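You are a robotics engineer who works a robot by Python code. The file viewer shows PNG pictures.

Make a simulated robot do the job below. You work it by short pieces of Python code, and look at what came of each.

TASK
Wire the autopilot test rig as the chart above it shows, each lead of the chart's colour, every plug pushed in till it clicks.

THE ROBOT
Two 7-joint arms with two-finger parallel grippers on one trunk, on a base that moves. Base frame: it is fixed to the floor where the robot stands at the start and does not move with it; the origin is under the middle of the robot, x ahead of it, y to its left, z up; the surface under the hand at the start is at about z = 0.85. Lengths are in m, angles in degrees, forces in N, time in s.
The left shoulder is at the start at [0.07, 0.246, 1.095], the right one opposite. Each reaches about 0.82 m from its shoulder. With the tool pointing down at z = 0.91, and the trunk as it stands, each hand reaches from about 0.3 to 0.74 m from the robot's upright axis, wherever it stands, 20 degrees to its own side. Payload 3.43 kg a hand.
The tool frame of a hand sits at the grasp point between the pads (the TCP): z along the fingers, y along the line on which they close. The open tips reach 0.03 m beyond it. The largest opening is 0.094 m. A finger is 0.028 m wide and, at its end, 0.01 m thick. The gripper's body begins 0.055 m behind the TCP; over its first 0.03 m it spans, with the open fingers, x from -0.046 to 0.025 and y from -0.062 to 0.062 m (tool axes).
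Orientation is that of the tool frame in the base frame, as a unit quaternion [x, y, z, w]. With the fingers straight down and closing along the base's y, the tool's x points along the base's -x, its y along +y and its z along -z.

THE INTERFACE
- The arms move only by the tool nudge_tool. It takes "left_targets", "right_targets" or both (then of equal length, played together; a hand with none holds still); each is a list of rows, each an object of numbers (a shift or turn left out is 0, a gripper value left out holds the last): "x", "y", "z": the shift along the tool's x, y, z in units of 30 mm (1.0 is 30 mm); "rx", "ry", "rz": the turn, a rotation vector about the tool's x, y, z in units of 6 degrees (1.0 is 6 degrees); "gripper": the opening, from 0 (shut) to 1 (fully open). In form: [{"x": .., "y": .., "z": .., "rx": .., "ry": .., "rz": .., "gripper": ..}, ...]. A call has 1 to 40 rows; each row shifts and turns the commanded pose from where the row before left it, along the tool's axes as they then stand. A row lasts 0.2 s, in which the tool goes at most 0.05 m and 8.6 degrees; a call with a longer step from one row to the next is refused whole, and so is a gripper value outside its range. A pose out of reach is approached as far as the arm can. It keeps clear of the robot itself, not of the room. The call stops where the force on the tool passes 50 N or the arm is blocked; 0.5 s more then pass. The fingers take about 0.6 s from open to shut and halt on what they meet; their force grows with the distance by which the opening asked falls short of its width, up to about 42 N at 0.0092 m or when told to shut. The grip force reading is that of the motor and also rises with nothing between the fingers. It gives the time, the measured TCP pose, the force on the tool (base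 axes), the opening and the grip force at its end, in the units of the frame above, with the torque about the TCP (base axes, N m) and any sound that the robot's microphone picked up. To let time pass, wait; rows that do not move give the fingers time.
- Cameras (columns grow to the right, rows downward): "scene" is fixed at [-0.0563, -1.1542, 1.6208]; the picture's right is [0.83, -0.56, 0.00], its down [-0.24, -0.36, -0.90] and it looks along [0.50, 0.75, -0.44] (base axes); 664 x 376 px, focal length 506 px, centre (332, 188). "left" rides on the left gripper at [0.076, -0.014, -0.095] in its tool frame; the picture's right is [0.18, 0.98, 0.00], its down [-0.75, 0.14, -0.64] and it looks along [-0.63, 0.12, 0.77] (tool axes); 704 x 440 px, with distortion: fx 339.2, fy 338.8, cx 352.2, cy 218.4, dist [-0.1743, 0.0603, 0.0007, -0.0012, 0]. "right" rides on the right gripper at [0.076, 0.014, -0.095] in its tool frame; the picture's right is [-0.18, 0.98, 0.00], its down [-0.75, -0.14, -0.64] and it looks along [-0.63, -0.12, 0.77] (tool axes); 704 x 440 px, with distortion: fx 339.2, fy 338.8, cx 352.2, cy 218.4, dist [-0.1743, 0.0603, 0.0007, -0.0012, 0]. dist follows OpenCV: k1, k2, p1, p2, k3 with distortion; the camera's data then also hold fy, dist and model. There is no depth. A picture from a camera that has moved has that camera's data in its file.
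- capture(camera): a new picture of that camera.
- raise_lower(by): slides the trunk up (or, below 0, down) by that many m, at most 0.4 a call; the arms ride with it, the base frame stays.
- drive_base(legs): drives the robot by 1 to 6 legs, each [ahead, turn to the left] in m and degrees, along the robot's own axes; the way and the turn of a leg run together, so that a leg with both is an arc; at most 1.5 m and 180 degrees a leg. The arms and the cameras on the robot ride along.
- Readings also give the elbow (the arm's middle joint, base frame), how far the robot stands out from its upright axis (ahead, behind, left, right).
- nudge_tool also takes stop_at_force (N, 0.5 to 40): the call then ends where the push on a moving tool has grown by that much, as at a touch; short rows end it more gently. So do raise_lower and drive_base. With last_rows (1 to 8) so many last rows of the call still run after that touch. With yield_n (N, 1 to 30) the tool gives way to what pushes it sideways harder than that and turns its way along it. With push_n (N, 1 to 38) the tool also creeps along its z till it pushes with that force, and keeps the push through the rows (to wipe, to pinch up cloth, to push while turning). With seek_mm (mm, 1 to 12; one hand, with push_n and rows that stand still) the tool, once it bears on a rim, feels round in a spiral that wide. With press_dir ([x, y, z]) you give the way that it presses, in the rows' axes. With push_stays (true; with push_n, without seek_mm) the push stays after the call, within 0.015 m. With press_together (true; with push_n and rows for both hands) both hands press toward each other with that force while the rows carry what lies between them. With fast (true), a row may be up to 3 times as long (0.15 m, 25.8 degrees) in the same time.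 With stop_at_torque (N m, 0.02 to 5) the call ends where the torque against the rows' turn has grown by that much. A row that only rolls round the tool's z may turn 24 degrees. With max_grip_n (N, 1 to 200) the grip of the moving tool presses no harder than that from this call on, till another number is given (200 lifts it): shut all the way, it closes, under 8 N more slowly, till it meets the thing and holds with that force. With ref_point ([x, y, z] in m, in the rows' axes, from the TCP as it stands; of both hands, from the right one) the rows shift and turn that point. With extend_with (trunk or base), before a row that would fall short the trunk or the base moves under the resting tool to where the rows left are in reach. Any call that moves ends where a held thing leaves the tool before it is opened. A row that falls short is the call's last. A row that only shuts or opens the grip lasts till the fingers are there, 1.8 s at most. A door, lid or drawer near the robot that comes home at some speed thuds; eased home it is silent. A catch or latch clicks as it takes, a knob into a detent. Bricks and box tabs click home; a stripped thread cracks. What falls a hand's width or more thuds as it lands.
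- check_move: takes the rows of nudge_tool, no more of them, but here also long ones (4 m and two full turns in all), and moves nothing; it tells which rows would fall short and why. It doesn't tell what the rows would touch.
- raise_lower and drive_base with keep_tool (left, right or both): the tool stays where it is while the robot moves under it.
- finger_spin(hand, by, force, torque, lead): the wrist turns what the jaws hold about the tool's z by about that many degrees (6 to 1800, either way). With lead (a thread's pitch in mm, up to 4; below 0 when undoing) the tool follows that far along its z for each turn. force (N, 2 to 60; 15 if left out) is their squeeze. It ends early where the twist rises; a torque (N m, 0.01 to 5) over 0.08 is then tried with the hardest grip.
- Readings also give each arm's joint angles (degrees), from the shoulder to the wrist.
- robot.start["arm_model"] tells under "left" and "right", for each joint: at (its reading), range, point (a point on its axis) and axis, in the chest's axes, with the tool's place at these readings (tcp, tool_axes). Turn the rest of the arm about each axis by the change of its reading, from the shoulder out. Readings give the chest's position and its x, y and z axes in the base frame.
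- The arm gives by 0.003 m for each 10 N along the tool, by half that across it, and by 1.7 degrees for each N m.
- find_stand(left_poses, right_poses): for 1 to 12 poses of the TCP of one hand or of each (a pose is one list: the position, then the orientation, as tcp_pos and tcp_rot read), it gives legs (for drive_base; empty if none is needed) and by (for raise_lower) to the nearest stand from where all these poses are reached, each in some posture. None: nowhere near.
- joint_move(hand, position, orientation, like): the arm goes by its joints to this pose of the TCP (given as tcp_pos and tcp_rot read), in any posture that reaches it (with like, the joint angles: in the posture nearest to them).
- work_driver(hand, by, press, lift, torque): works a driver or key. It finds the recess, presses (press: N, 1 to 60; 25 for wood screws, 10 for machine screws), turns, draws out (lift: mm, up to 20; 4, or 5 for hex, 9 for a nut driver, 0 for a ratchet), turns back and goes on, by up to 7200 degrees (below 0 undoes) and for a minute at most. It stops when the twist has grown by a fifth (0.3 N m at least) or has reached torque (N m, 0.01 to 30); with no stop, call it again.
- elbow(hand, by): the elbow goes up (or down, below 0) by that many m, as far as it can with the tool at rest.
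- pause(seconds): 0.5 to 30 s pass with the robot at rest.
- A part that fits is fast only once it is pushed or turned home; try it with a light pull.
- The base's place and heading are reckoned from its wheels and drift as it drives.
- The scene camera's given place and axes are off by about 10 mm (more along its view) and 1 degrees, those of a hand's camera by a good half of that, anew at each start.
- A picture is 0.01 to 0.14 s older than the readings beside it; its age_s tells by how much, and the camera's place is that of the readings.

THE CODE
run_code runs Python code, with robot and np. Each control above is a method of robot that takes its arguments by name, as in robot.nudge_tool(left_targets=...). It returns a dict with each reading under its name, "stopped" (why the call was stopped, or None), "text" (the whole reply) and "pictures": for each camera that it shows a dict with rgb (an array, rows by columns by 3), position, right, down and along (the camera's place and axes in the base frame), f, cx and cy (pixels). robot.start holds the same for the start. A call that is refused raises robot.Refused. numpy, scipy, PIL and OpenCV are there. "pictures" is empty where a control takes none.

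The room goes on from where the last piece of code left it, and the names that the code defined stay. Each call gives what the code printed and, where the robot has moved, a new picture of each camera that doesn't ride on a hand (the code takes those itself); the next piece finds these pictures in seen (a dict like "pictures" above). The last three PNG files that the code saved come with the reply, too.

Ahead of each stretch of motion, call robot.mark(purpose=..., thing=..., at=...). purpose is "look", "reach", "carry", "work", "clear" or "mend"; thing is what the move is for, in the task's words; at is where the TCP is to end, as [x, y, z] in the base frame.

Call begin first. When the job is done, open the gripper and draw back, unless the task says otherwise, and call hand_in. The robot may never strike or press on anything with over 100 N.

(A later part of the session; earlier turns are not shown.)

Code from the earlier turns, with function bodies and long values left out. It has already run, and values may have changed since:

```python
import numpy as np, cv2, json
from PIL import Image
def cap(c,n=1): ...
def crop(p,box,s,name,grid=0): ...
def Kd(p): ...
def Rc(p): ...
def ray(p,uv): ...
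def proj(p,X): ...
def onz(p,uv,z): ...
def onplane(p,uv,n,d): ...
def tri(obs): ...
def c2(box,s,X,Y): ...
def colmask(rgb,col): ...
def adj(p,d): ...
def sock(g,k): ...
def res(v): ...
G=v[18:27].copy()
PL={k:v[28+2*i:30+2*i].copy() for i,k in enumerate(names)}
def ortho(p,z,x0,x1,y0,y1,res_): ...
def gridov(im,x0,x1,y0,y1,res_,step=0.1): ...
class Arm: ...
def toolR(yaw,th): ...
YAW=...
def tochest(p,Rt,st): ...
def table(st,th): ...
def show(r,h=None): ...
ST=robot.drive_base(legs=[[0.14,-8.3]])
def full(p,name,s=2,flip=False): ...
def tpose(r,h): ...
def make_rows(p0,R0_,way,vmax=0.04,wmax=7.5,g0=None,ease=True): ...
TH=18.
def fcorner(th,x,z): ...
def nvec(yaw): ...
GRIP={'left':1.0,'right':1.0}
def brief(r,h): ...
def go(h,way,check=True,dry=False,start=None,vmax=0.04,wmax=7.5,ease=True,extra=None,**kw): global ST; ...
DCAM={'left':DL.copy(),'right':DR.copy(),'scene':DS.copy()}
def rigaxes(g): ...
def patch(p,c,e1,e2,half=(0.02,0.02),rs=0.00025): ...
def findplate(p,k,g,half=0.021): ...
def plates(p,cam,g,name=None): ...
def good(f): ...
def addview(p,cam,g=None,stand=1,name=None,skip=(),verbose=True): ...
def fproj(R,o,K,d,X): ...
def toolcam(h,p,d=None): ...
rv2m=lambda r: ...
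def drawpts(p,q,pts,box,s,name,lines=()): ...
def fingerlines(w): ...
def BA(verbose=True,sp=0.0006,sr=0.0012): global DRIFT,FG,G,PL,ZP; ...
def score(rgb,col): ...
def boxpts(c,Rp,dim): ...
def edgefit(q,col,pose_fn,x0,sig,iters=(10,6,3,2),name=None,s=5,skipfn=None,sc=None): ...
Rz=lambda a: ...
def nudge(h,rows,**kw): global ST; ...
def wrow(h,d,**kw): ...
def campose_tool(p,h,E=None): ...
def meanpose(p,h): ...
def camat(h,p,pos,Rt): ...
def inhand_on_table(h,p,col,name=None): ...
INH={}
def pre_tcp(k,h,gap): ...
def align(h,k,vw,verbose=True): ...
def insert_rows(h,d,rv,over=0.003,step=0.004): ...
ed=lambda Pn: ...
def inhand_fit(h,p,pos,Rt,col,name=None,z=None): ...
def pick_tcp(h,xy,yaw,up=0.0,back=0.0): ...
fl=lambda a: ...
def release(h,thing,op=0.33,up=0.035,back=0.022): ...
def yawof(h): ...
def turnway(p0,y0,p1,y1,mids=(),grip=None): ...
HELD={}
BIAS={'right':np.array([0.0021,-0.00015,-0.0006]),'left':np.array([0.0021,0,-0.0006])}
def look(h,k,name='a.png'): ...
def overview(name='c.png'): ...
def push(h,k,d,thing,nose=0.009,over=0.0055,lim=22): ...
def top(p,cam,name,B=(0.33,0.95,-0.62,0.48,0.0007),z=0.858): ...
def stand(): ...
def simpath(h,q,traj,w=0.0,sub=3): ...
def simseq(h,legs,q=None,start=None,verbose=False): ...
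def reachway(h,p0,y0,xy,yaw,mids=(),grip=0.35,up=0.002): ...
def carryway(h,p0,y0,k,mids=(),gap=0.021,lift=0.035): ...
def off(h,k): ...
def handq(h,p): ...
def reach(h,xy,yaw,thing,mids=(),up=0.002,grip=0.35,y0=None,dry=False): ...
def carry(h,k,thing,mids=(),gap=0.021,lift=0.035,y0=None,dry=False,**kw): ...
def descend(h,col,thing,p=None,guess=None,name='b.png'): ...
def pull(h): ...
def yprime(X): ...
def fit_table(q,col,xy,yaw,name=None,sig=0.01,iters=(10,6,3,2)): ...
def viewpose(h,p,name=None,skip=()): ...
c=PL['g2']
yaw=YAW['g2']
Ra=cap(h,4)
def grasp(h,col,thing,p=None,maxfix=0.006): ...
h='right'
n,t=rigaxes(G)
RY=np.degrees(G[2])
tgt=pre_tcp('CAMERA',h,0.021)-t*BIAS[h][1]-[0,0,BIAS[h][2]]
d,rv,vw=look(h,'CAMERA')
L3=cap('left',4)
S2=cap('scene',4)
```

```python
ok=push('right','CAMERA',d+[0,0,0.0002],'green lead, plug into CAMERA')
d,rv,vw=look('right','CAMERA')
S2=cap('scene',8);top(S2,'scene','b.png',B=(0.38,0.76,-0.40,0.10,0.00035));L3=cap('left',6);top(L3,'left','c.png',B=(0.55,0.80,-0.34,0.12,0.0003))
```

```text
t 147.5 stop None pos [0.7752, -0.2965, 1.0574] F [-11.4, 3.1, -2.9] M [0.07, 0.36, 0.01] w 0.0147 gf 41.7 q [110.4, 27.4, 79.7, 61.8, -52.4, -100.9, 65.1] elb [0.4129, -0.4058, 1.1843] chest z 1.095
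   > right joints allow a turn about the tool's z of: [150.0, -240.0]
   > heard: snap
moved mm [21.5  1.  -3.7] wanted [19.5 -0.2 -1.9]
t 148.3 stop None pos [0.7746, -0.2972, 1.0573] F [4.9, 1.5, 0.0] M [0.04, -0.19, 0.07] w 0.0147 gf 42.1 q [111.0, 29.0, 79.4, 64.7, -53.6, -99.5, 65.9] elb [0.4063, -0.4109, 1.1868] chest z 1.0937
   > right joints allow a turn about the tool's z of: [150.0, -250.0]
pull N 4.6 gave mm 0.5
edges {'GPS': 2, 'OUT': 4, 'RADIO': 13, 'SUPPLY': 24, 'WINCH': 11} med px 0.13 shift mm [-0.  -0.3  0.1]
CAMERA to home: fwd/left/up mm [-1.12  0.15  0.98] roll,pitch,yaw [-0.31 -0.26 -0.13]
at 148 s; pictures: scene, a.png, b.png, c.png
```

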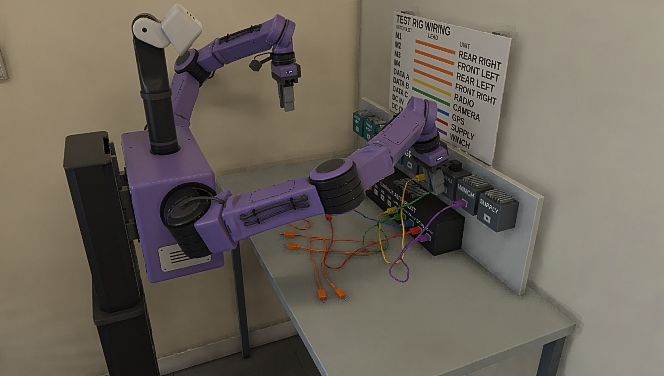

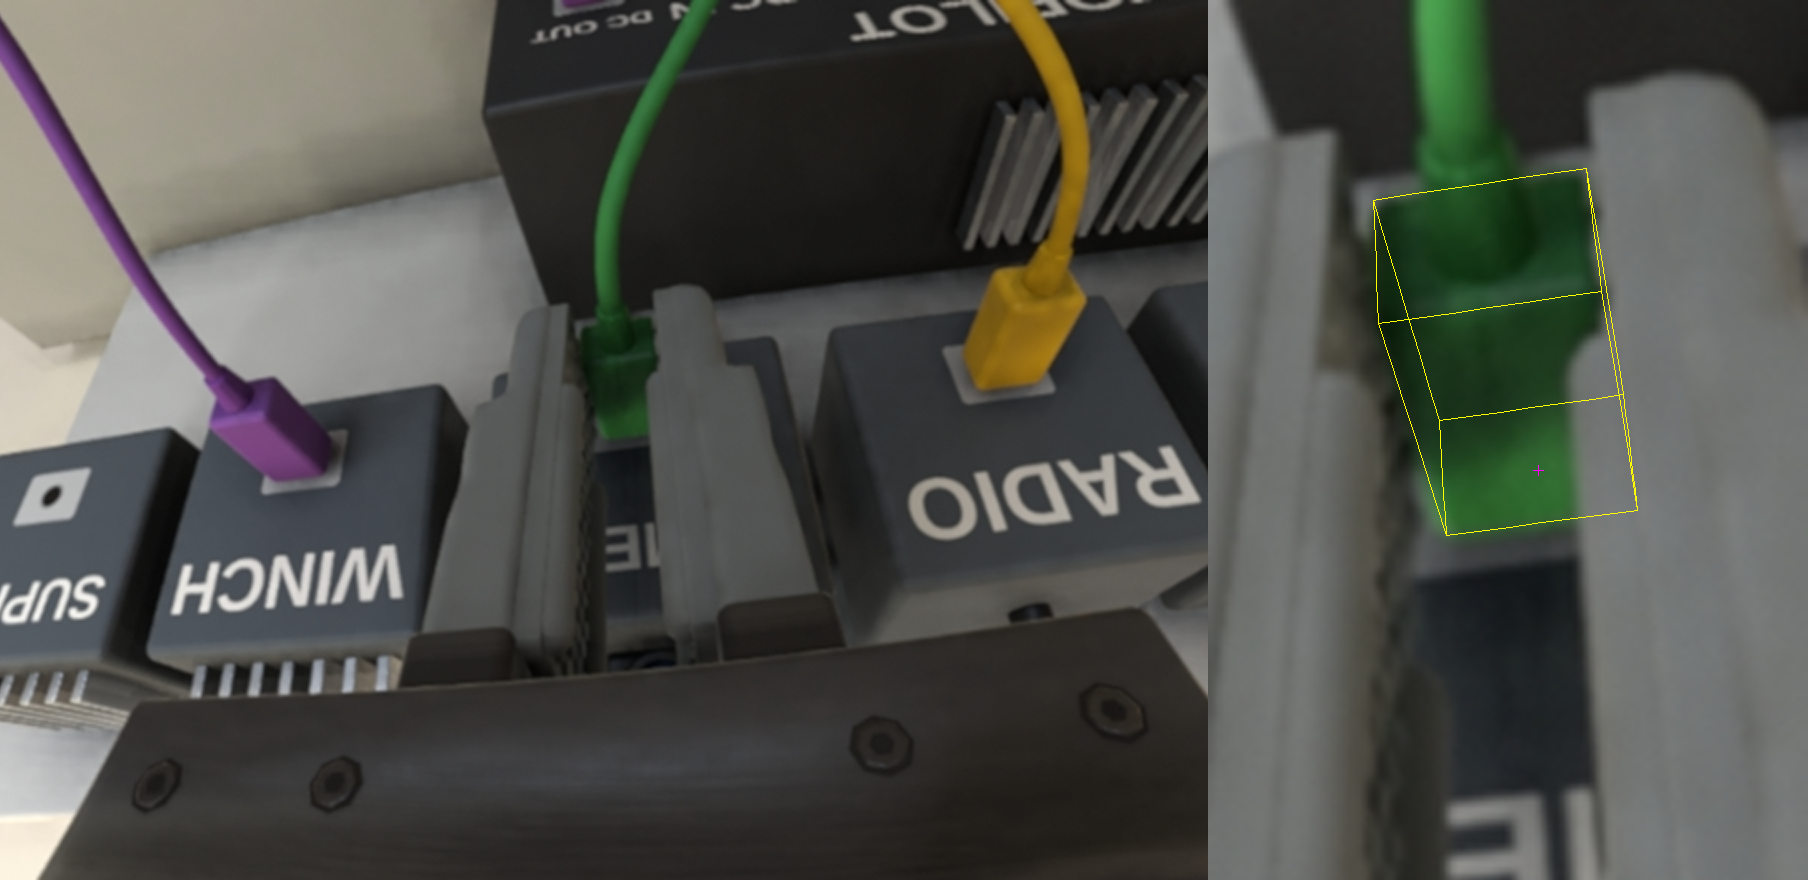

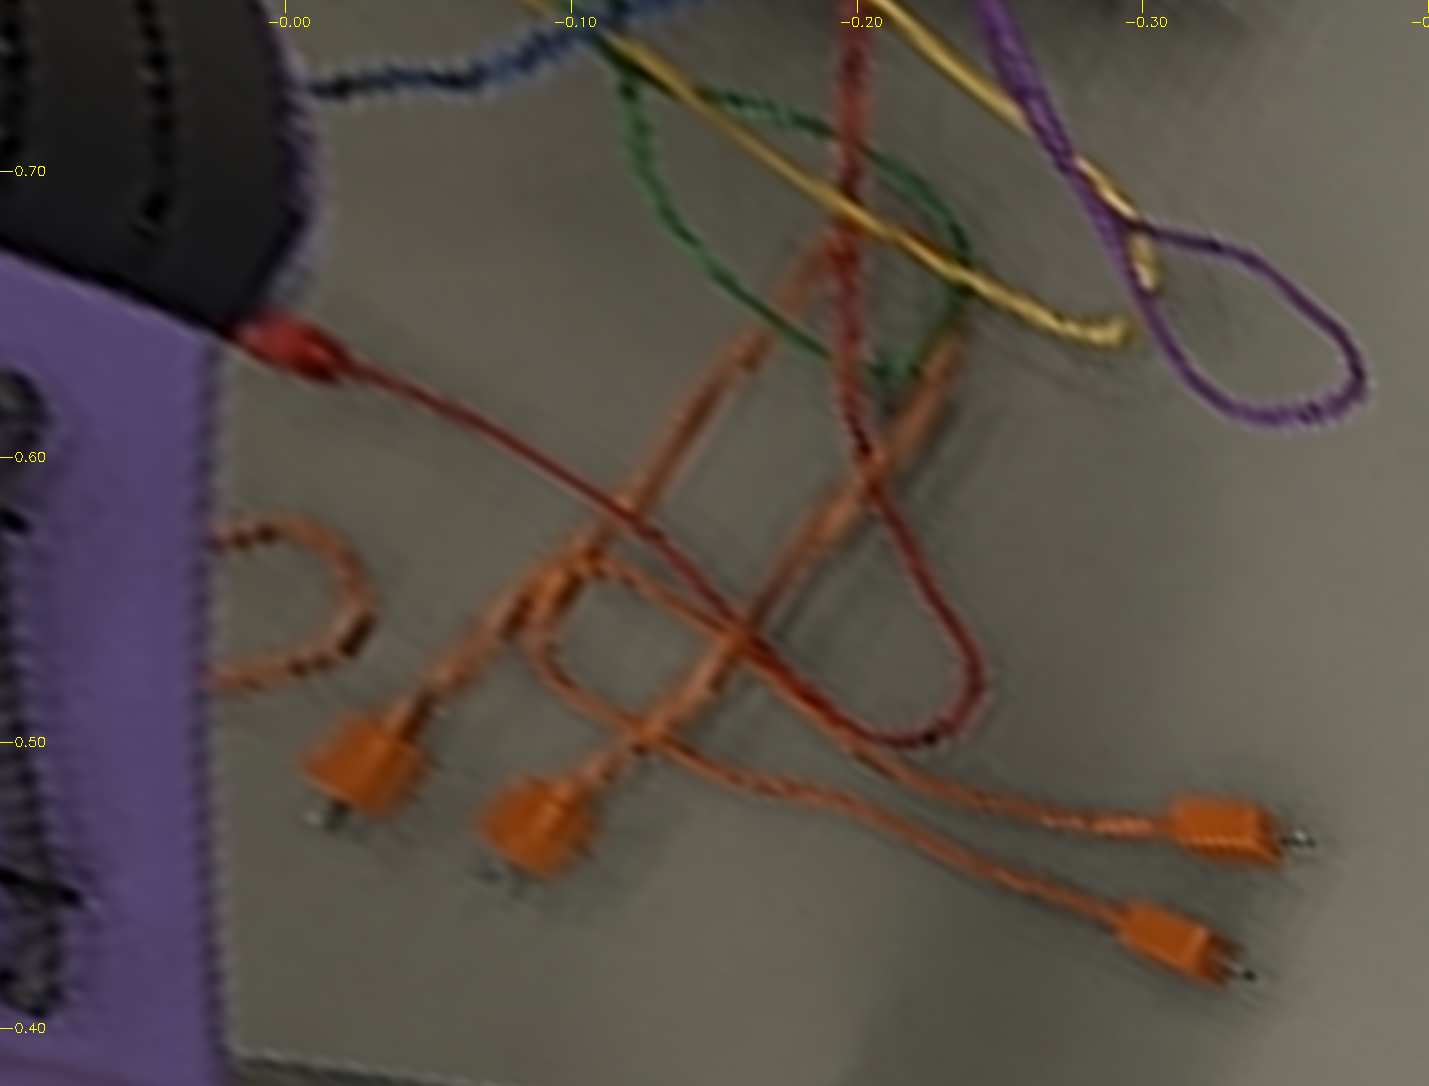

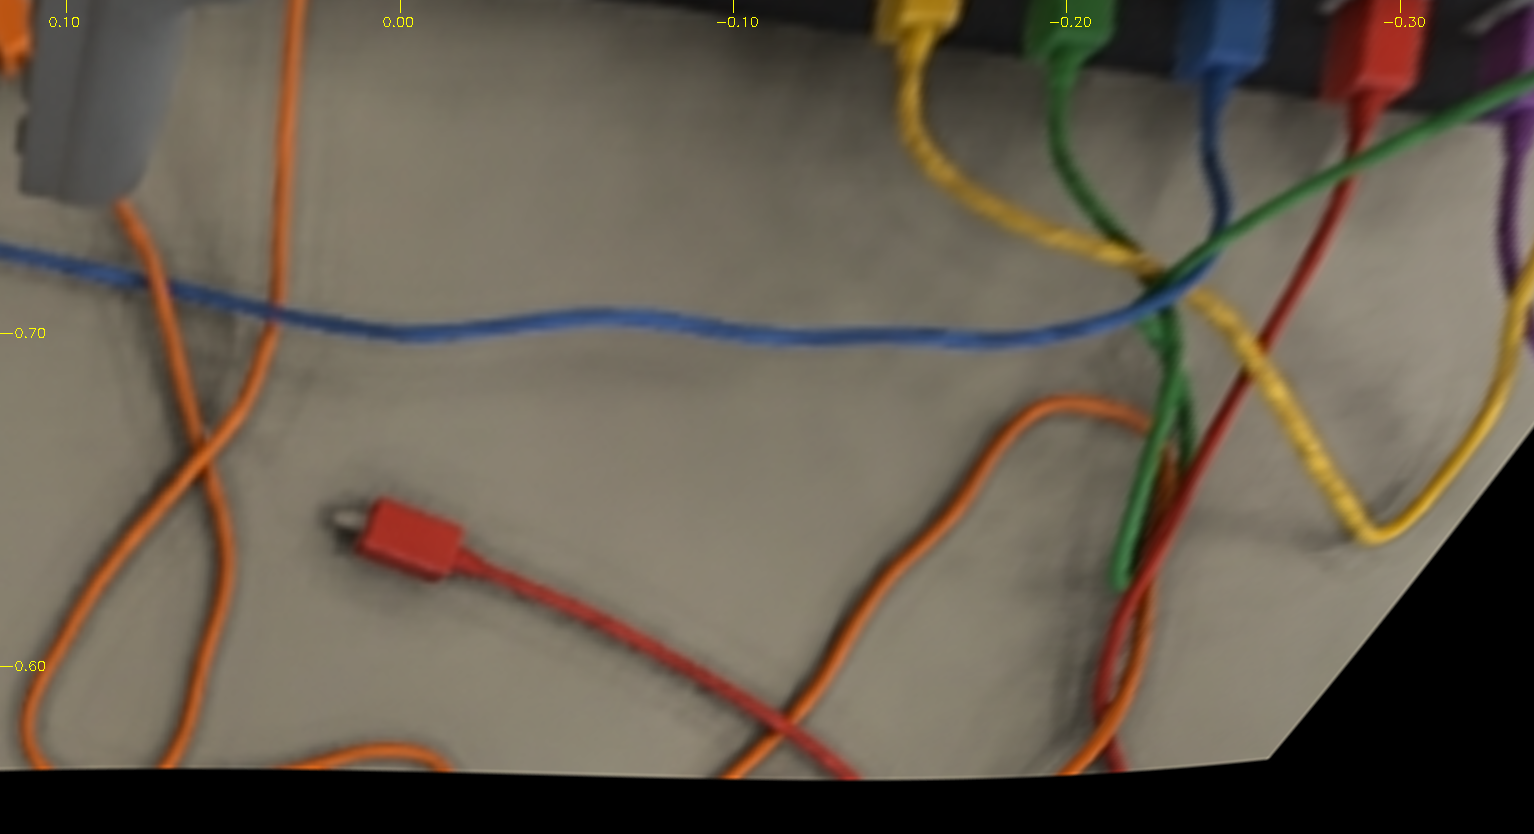

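```python
h='right';BIAS['right']=np.array([0.003,-0.0002,-0.0013])
x,e,n_,im=fit_table(handq('left',L3),'red',PL['r1'],69,iters=(5,3,2));print(x,e,n_)
release(h,'green lead at CAMERA',op=0.33,up=0.03,back=0.025)
c=x[:2];yaw=x[2];tgt=pick_tcp(h,c,yaw,0.0008)
robot.mark(purpose='reach',thing='red lead, second plug',at=fl(tgt))
r=go(h,[(np.array([0.67,-0.13,1.06]),toolR(35,TH)),(pick_tcp(h,c,yaw,0.05,0.004),toolR(yaw,TH)),(pick_tcp(h,c,yaw,0.015),toolR(yaw,TH)),(tgt,toolR(yaw,TH))],vmax=0.035)
Ra=cap(h,4);full(Ra,'a.png')
```

```text
[ 0.6376 -0.001  69.834 ] 0.05037740358382617 18
t 150.3 stop None pos [0.7469, -0.294, 1.0881] F [-0.8, 0.7, 0.7] M [-0.01, 0.03, -0.01] w 0.0304 gf 0.0 q [116.0, 31.8, 78.3, 70.5, -49.0, -103.5, 70.1] elb [0.3929, -0.4213, 1.2034] chest z 1.0959
   > right joints allow a turn about the tool's z of: [150.0, -260.0]
14 rows; err mm [2.6 2.1 2.1] deg [ 0.24 -0.21 -0.15]
t 153.6 stop None pos [0.6354, -0.012, 0.8879] F [-0.6, -0.3, -1.3] M [0.0, 0.01, 0.01] w 0.0304 gf 0.2 q [88.6, 17.0, 88.1, 90.6, -66.5, -82.3, 19.0] elb [0.4468, -0.3595, 1.0863] chest z 1.0898
   > right joints allow a turn about the tool's z of: [210.0, -200.0]
at 154 s; pictures: scene, a.png
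```

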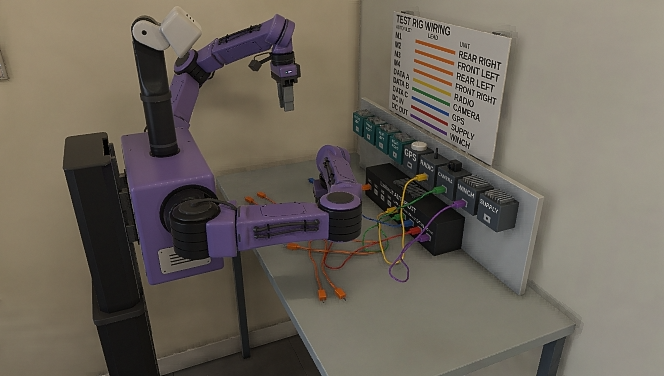

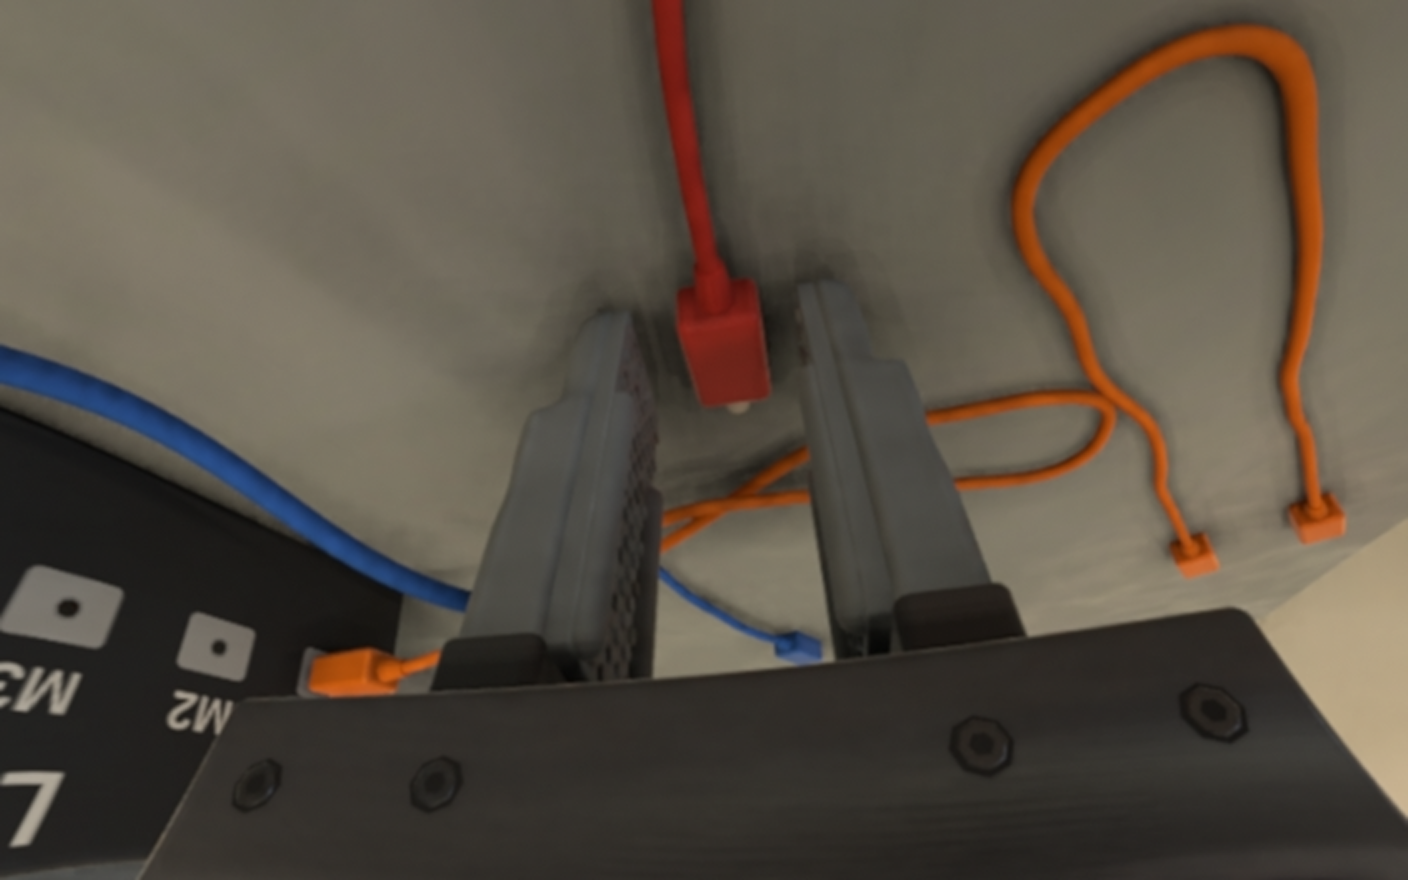

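```python
h='right'
p=grasp(h,'red','red lead, second plug',Ra,maxfix=0.009)
if p is not None:
    p0=tpose(ST,h)[0];y0=yawof(h);tgt=np.array([0.655,-0.03,1.205])
    robot.mark(purpose='carry',thing='red lead, second plug to SUPPLY',at=fl(pre_tcp('SUPPLY',h,0.021)))
    r=go(h,[(p0+[0.002,0.005,0.035],toolR(y0,TH)),(np.array([0.65,0.01,1.04]),toolR(62,TH)),(tgt,toolR(45,TH))],vmax=0.025)
    L3=cap('left',4);full(L3,'a.png',flip=True);S2=cap('scene',5);crop(S2,(220,95,540,376),4,'c.png')
```

```text
plug [ 0.6375 -0.0043 69.4241] res 0.31 51 fix mm [-3.3 -5.8 -2.7] dyaw -0.3
t 154.7 stop None pos [0.6302, -0.0186, 0.8848] F [1.0, -0.3, -0.1] M [-0.01, 0.01, 0.0] w 0.0148 gf 42.2 q [88.5, 18.6, 87.7, 92.5, -67.0, -81.7, 19.2] elb [0.446, -0.3666, 1.0818] chest z 1.0898
   > right joints allow a turn about the tool's z of: [210.0, -200.0]
in hand (fwd,left,up) mm [ 14.9  -0.2 -25.5] rot [ 0.24  0.31 -0.68] L,W [25.9 13.6] res 0.2 36
15 rows; err mm [ 2.8  0.5 -1. ] deg [-0.02  0.05  0.14]
t 158.3 stop None pos [0.6578, -0.0295, 1.204] F [0.3, -0.3, -0.1] M [-0.02, 0.04, -0.01] w 0.0148 gf 41.9 q [123.8, 7.0, 93.1, 62.5, -27.3, -113.8, 45.4] elb [0.4107, -0.304, 1.2562] chest z 1.0901
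   > right joints allow a turn about the tool's z of: [170.0, -250.0]
at 158 s; pictures: scene, b.png, a.png, c.png
```

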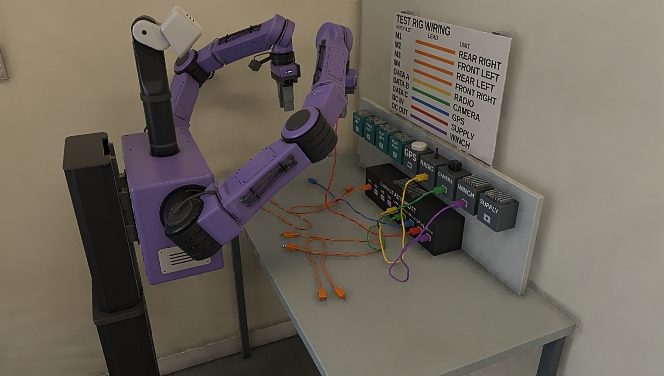

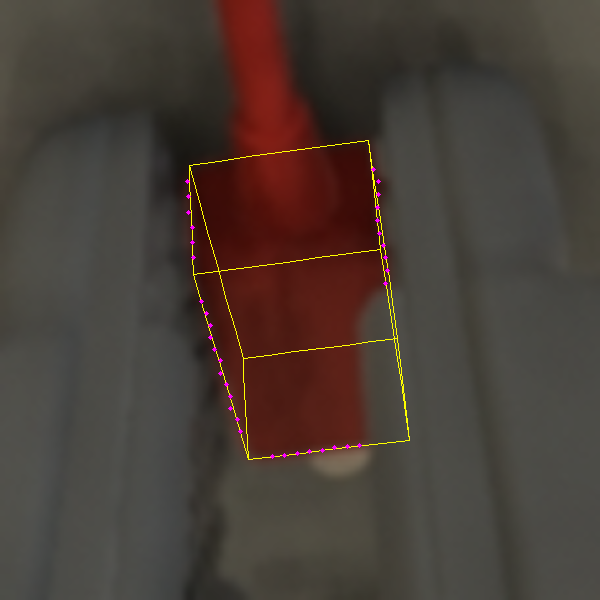

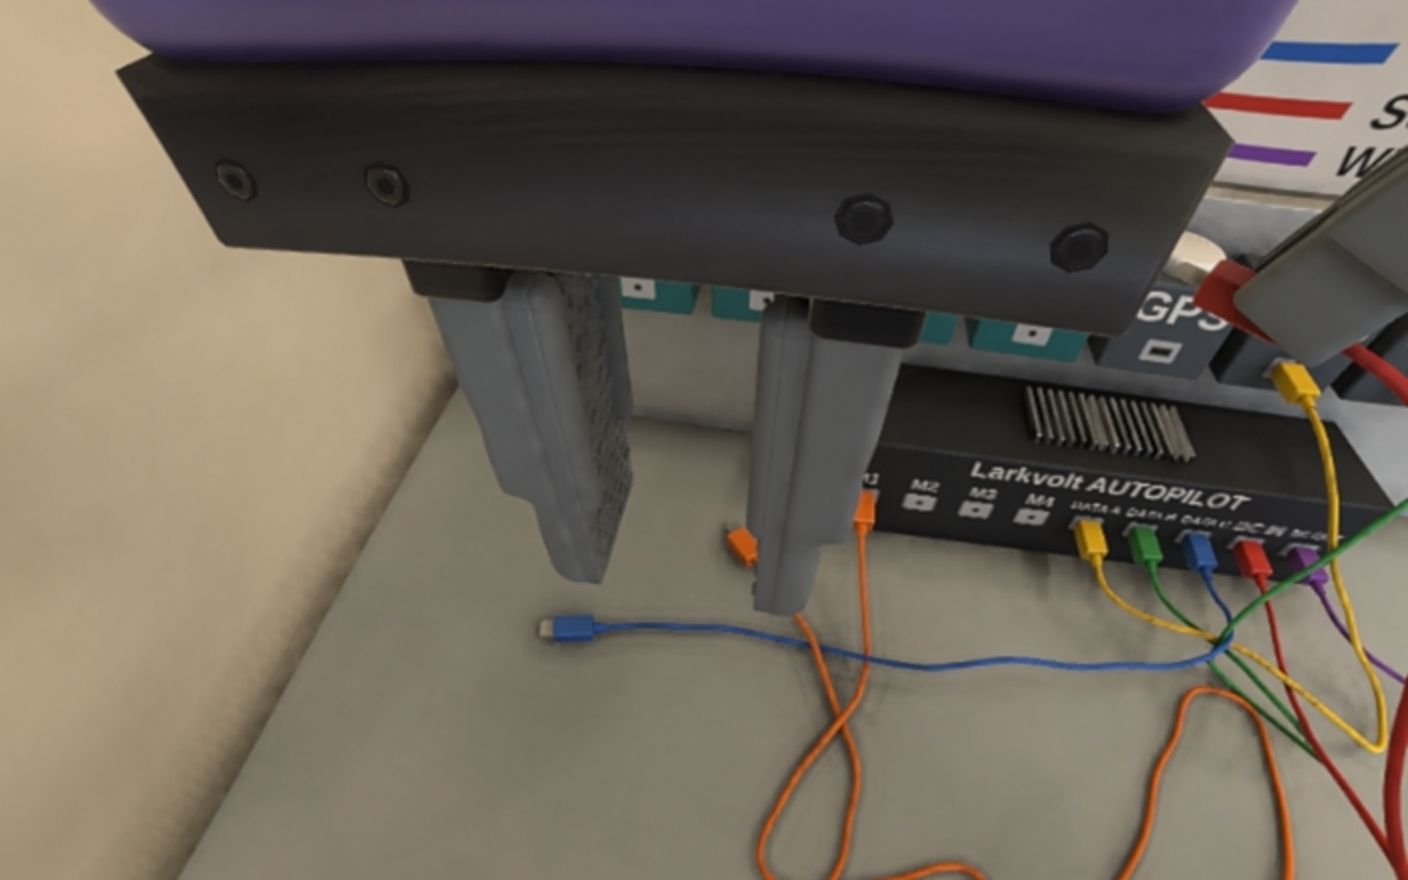

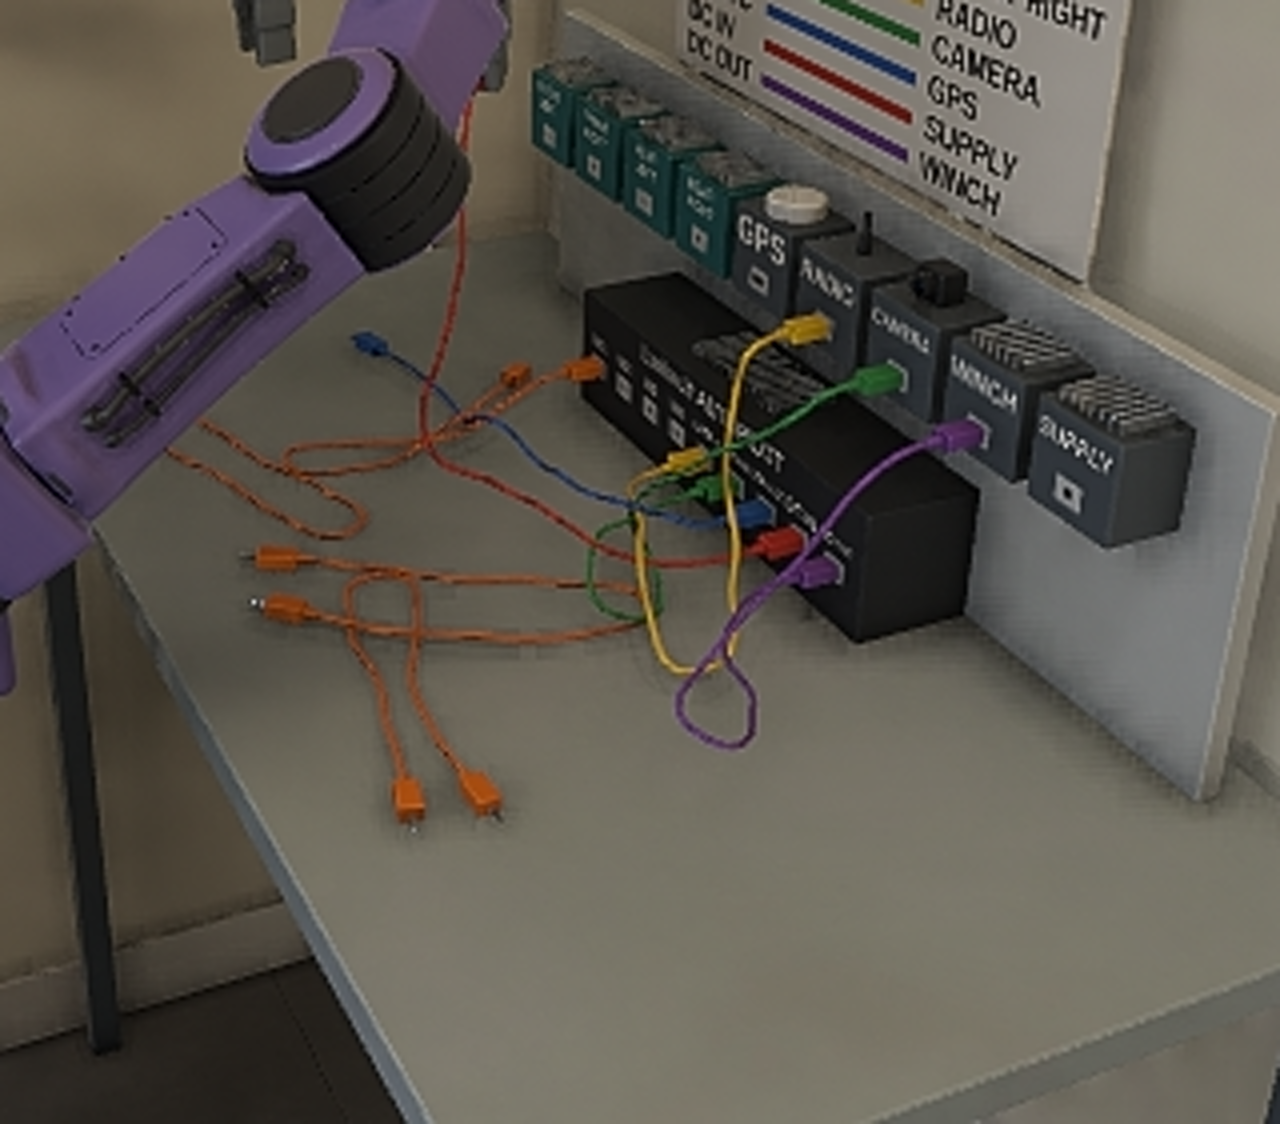

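```python
h='right';n,t=rigaxes(G);RY=np.degrees(G[2])
tgt=pre_tcp('SUPPLY',h,0.021)-t*BIAS[h][1]-[0,0,BIAS[h][2]]
robot.mark(purpose='carry',thing='red lead, second plug to SUPPLY',at=fl(tgt))
r=go(h,[(np.array([0.655,-0.25,1.17]),toolR(18,TH)),(np.array([0.68,-0.42,1.095]),toolR(-4,TH)),(tgt-n*0.018,toolR(RY,TH)),(tgt,toolR(RY,TH))],vmax=0.028)
d,rv,vw=look(h,'SUPPLY');S2=cap('scene',4);crop(S2,(220,95,540,376),4,'c.png')
```

```text
19 rows; err mm [-1.5  1.1  0.3] deg [ 0.06  0.22 -0.12]
t 163.3 stop None pos [0.7311, -0.4591, 1.0592] F [0.5, 0.2, -0.6] M [0.01, 0.02, 0.02] w 0.0148 gf 42.0 q [112.5, 47.7, 79.0, 66.8, -52.6, -101.8, 50.4] elb [0.3497, -0.486, 1.1683] chest z 1.0907
   > right joints allow a turn about the tool's z of: [130.0, -230.0]
edges {'CAMERA': 10, 'SUPPLY': 12, 'WINCH': 14} med px 0.07 shift mm [-0.6 -0.4 -0.2]
SUPPLY to home: fwd/left/up mm [19.93  0.21 -0.24] roll,pitch,yaw [ 0.02  0.25 -0.12]
at 163 s; pictures: scene, a.png, c.png
```

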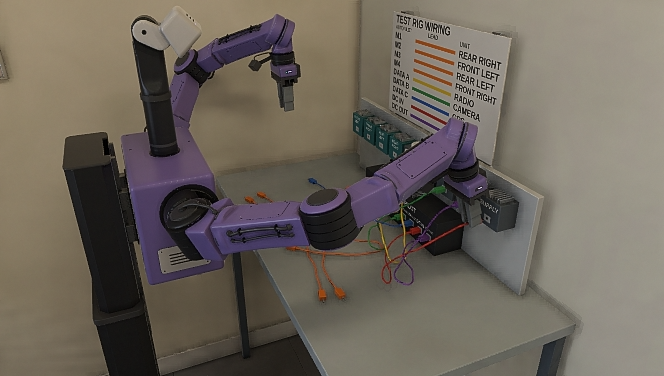

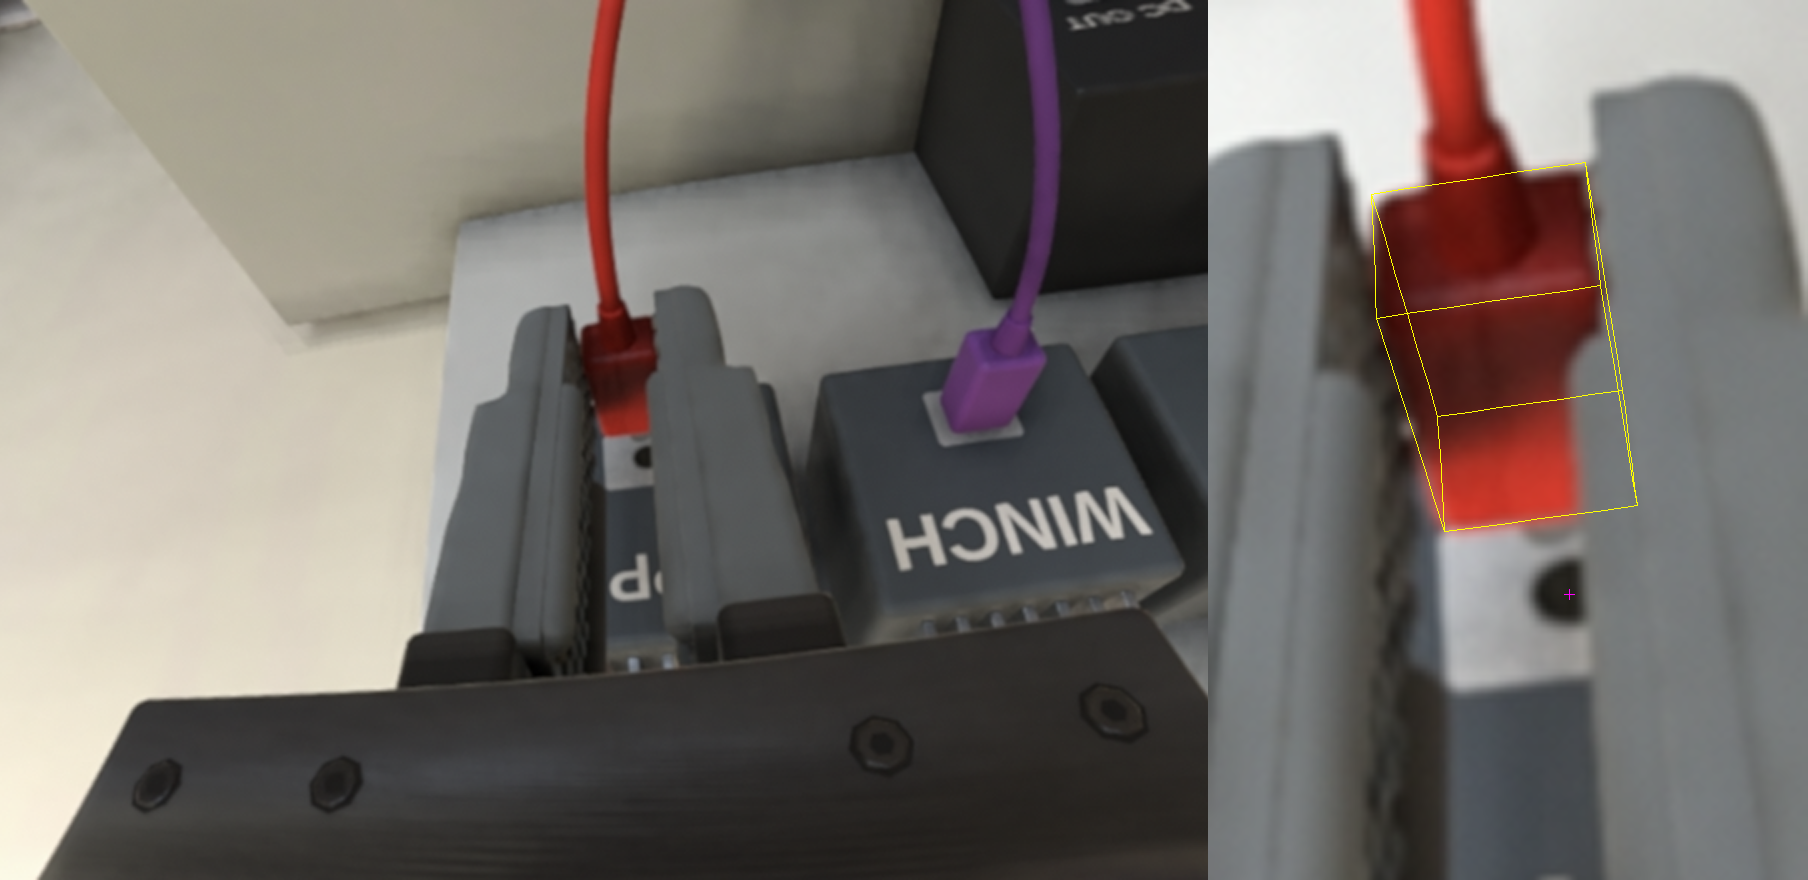

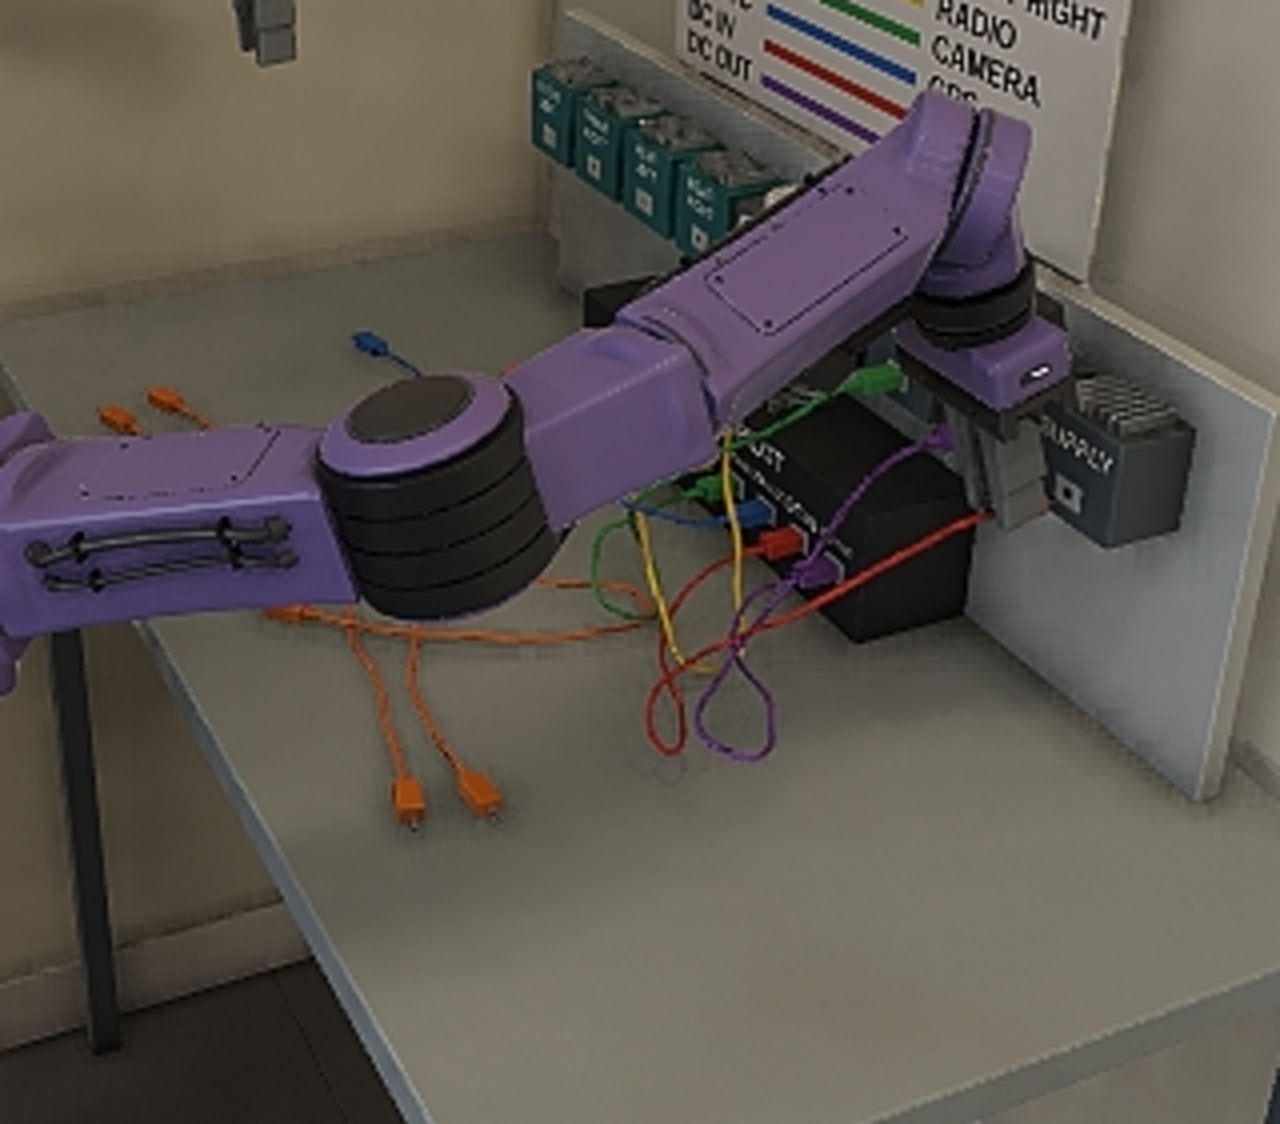

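```python
ok=push('right','SUPPLY',d+[0,0,0.0002],'red lead, plug into SUPPLY')
d,rv,vw=look('right','SUPPLY')
O={'o2a':(0.490,-0.027,138),'o2b':(0.470,-0.088,150),'o1a':(0.428,-0.312,-118),'o1b':(0.468,-0.328,-100),'o3a':(0.482,0.227,101),'o3b':(0.53,0.238,100),'o4b':(0.795,0.118,30),'bl2':(0.722,0.24,92)}
def pk(h,k): return pick_tcp(h,np.array(O[k][:2]),O[k][2])
def Rw(h,p0,y0,k,yaw=None,mids=()): return (k,reachway(h,p0,y0,np.array(O[k][:2]),O[k][2] if yaw is None else yaw,mids))
def Cw(h,k,s,yaw=None,mids=()): return (s,carryway(h,pk(h,k),O[k][2] if yaw is None else yaw,s,mids))
h='right';print('right')
simseq(h,[Rw(h,tpose(ST,h)[0],RY,'o2b',mids=[(0.56,-0.25,1.03)]),Cw(h,'o2b','M4',mids=[(0.6,-0.05,0.97)]),Rw(h,off(h,'M4'),RY,'o3b',mids=[(0.62,0.05,0.98)]),Cw(h,'o3b','M2',mids=[(0.64,0.1,0.97)])])
h='left';print('left');p_=tpose(ST,h)[0]
simseq(h,[Rw(h,p_,RY,'o1b',mids=[(0.52,-0.15,1.02)]),Cw(h,'o1b','M3',mids=[(0.58,-0.12,0.98)]),Rw(h,off(h,'M3'),RY,'o3b',mids=[(0.62,0.1,0.98)]),Cw(h,'o3b','M2',mids=[(0.64,0.1,0.97)]),
 Rw(h,off(h,'M2'),RY,'o4b'),Cw(h,'o4b','U4'),Rw(h,off(h,'U4'),RY,'bl2'),Cw(h,'bl2','GPS',mids=[(0.7,0.0,1.07)]),Rw(h,off(h,'GPS'),RY,'o3a',mids=[(0.6,0.05,1.05)]),Cw(h,'o3a','U1'),
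 Rw(h,off(h,'U1'),RY,'o2a',mids=[(0.6,0.05,1.05)]),Cw(h,'o2a','U2')])
```

```text
t 166.1 stop None pos [0.7498, -0.4626, 1.0597] F [-13.8, 3.5, -0.8] M [0.09, 0.38, 0.05] w 0.0148 gf 42.2 q [110.1, 41.8, 80.8, 56.6, -52.0, -103.0, 46.7] elb [0.3703, -0.4641, 1.1658] chest z 1.089
   > right joints allow a turn about the tool's z of: [130.0, -220.0]
   > heard: snap
moved mm [19.  -0.8  0.5] wanted [19.9  0.2 -0. ]
t 167.0 stop None pos [0.7514, -0.4624, 1.0582] F [7.8, -2.7, 1.9] M [-0.1, -0.28, -0.05] w 0.0148 gf 42.2 q [111.0, 44.1, 80.4, 60.7, -53.3, -101.3, 47.9] elb [0.3646, -0.4713, 1.1643] chest z 1.0902
   > right joints allow a turn about the tool's z of: [130.0, -230.0]
pull N 8.1 gave mm -1.6
edges {'CAMERA': 3, 'WINCH': 14} med px 0.07 shift mm [-1.1 -0.2 -0.1]
SUPPLY to home: fwd/left/up mm [ 0.57 -0.19 -0.27] roll,pitch,yaw [-0.06 -0.36 -0.17]
right
o2b      24 end [  84.   34.   92.  115.  -44. -106.  -44.] err 0.2 margin [ 59.  57.  52.  28. 111.  56. 126.] elbow y max 0.489 z min -0.027
M4       23 end [106.   5.  68.  67. -60. -82.  84.] err 0.2 margin [ 61.  28.  53.  29. 100.  58.  84.] elbow y max 0.391 z min -0.012
o3b      17 end [ 88. -23.  88.  62. -60. -84.   2.] err 16.4 margin [ 60.   0.  56.  56. 104.  76.  89.] elbow y max 0.263 z min -0.011
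M2       17 end [101. -13.  70.  46. -56. -86.  83.] err 0.9 margin [ 63.   0.  57.  44. 105.  77.  85.] elbow y max 0.199 z min -0.0
left
o1b      16 end [ 84. -16.  92.  73. -70. -87.  23.] err 0.2 margin [30.  7. 51. 33. 94. 30. 72.] elbow y max 0.447 z min -0.028
M3       14 end [ 98.  20.  81.  78. -70. -91.  86.] err 0.2 margin [67.  8. 54. 39. 94. 71. 83.] elbow y max 0.351 z min -0.014
o3b      17 end [158.  21.   9. 133. -40. -59. 172.] err 0.2 margin [ 6. 44. 67. 11. 95. 56.  0.] elbow y max 0.431 z min 0.043
M2       17 end [118.  19.  52.  83. -55. -68.  74.] err 0.2 margin [  6.  42.  95.  10. 108.  90.   2.] elbow y max 0.356 z min 0.118
o4b      8 end [121.  22.  39.  82. -53. -68. 104.] err 0.1 margin [ 45.  44.  96.  58. 109.  92.  68.] elbow y max 0.349 z min 0.121
U4       8 end [122.   8.  60.  58. -36. -89.  69.] err 0.2 margin [ 42.  31.  87.  56. 112.  75.  70.] elbow y max 0.347 z min 0.131
bl2      16 end [132.  23.  19.  90. -34. -75. 153.] err 0.2 margin [ 28.  33.  89.  52. 127.  76.  19.] elbow y max 0.359 z min 0.149
GPS      16 end [116.  -8.  63.  39. -34. -95.  71.] err 0.1 margin [ 26.  15.  84.  37. 129.  69.  21.] elbow y max 0.352 z min 0.114
o3a      17 end [163.  14.  10. 142. -36. -51. 172.] err 7.5 margin [  0.  19.  85.   2. 128.  71.   0.] elbow y max 0.382 z min 0.132
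U1       17 end [126.  40.  57.  69. -43. -90.  49.] err 2.8 margin [  0.  38.  90.   2. 117.  68.   0.] elbow y max 0.465 z min 0.126
o2a      22 end [158. -23.  24. 114.  37. -58. 172.] err 53.5 margin [  2.   0.  92.  29. 120.  70.   0.] elbow y max 0.414 z min 0.132
U2       22 end [136.  23.  37.  71. -27. -77.  47.] err 51.7 margin [  5.   0. 110.  30. 127.  85.   0.] elbow y max 0.351 z min 0.179
at 167 s; pictures: scene, a.png
```

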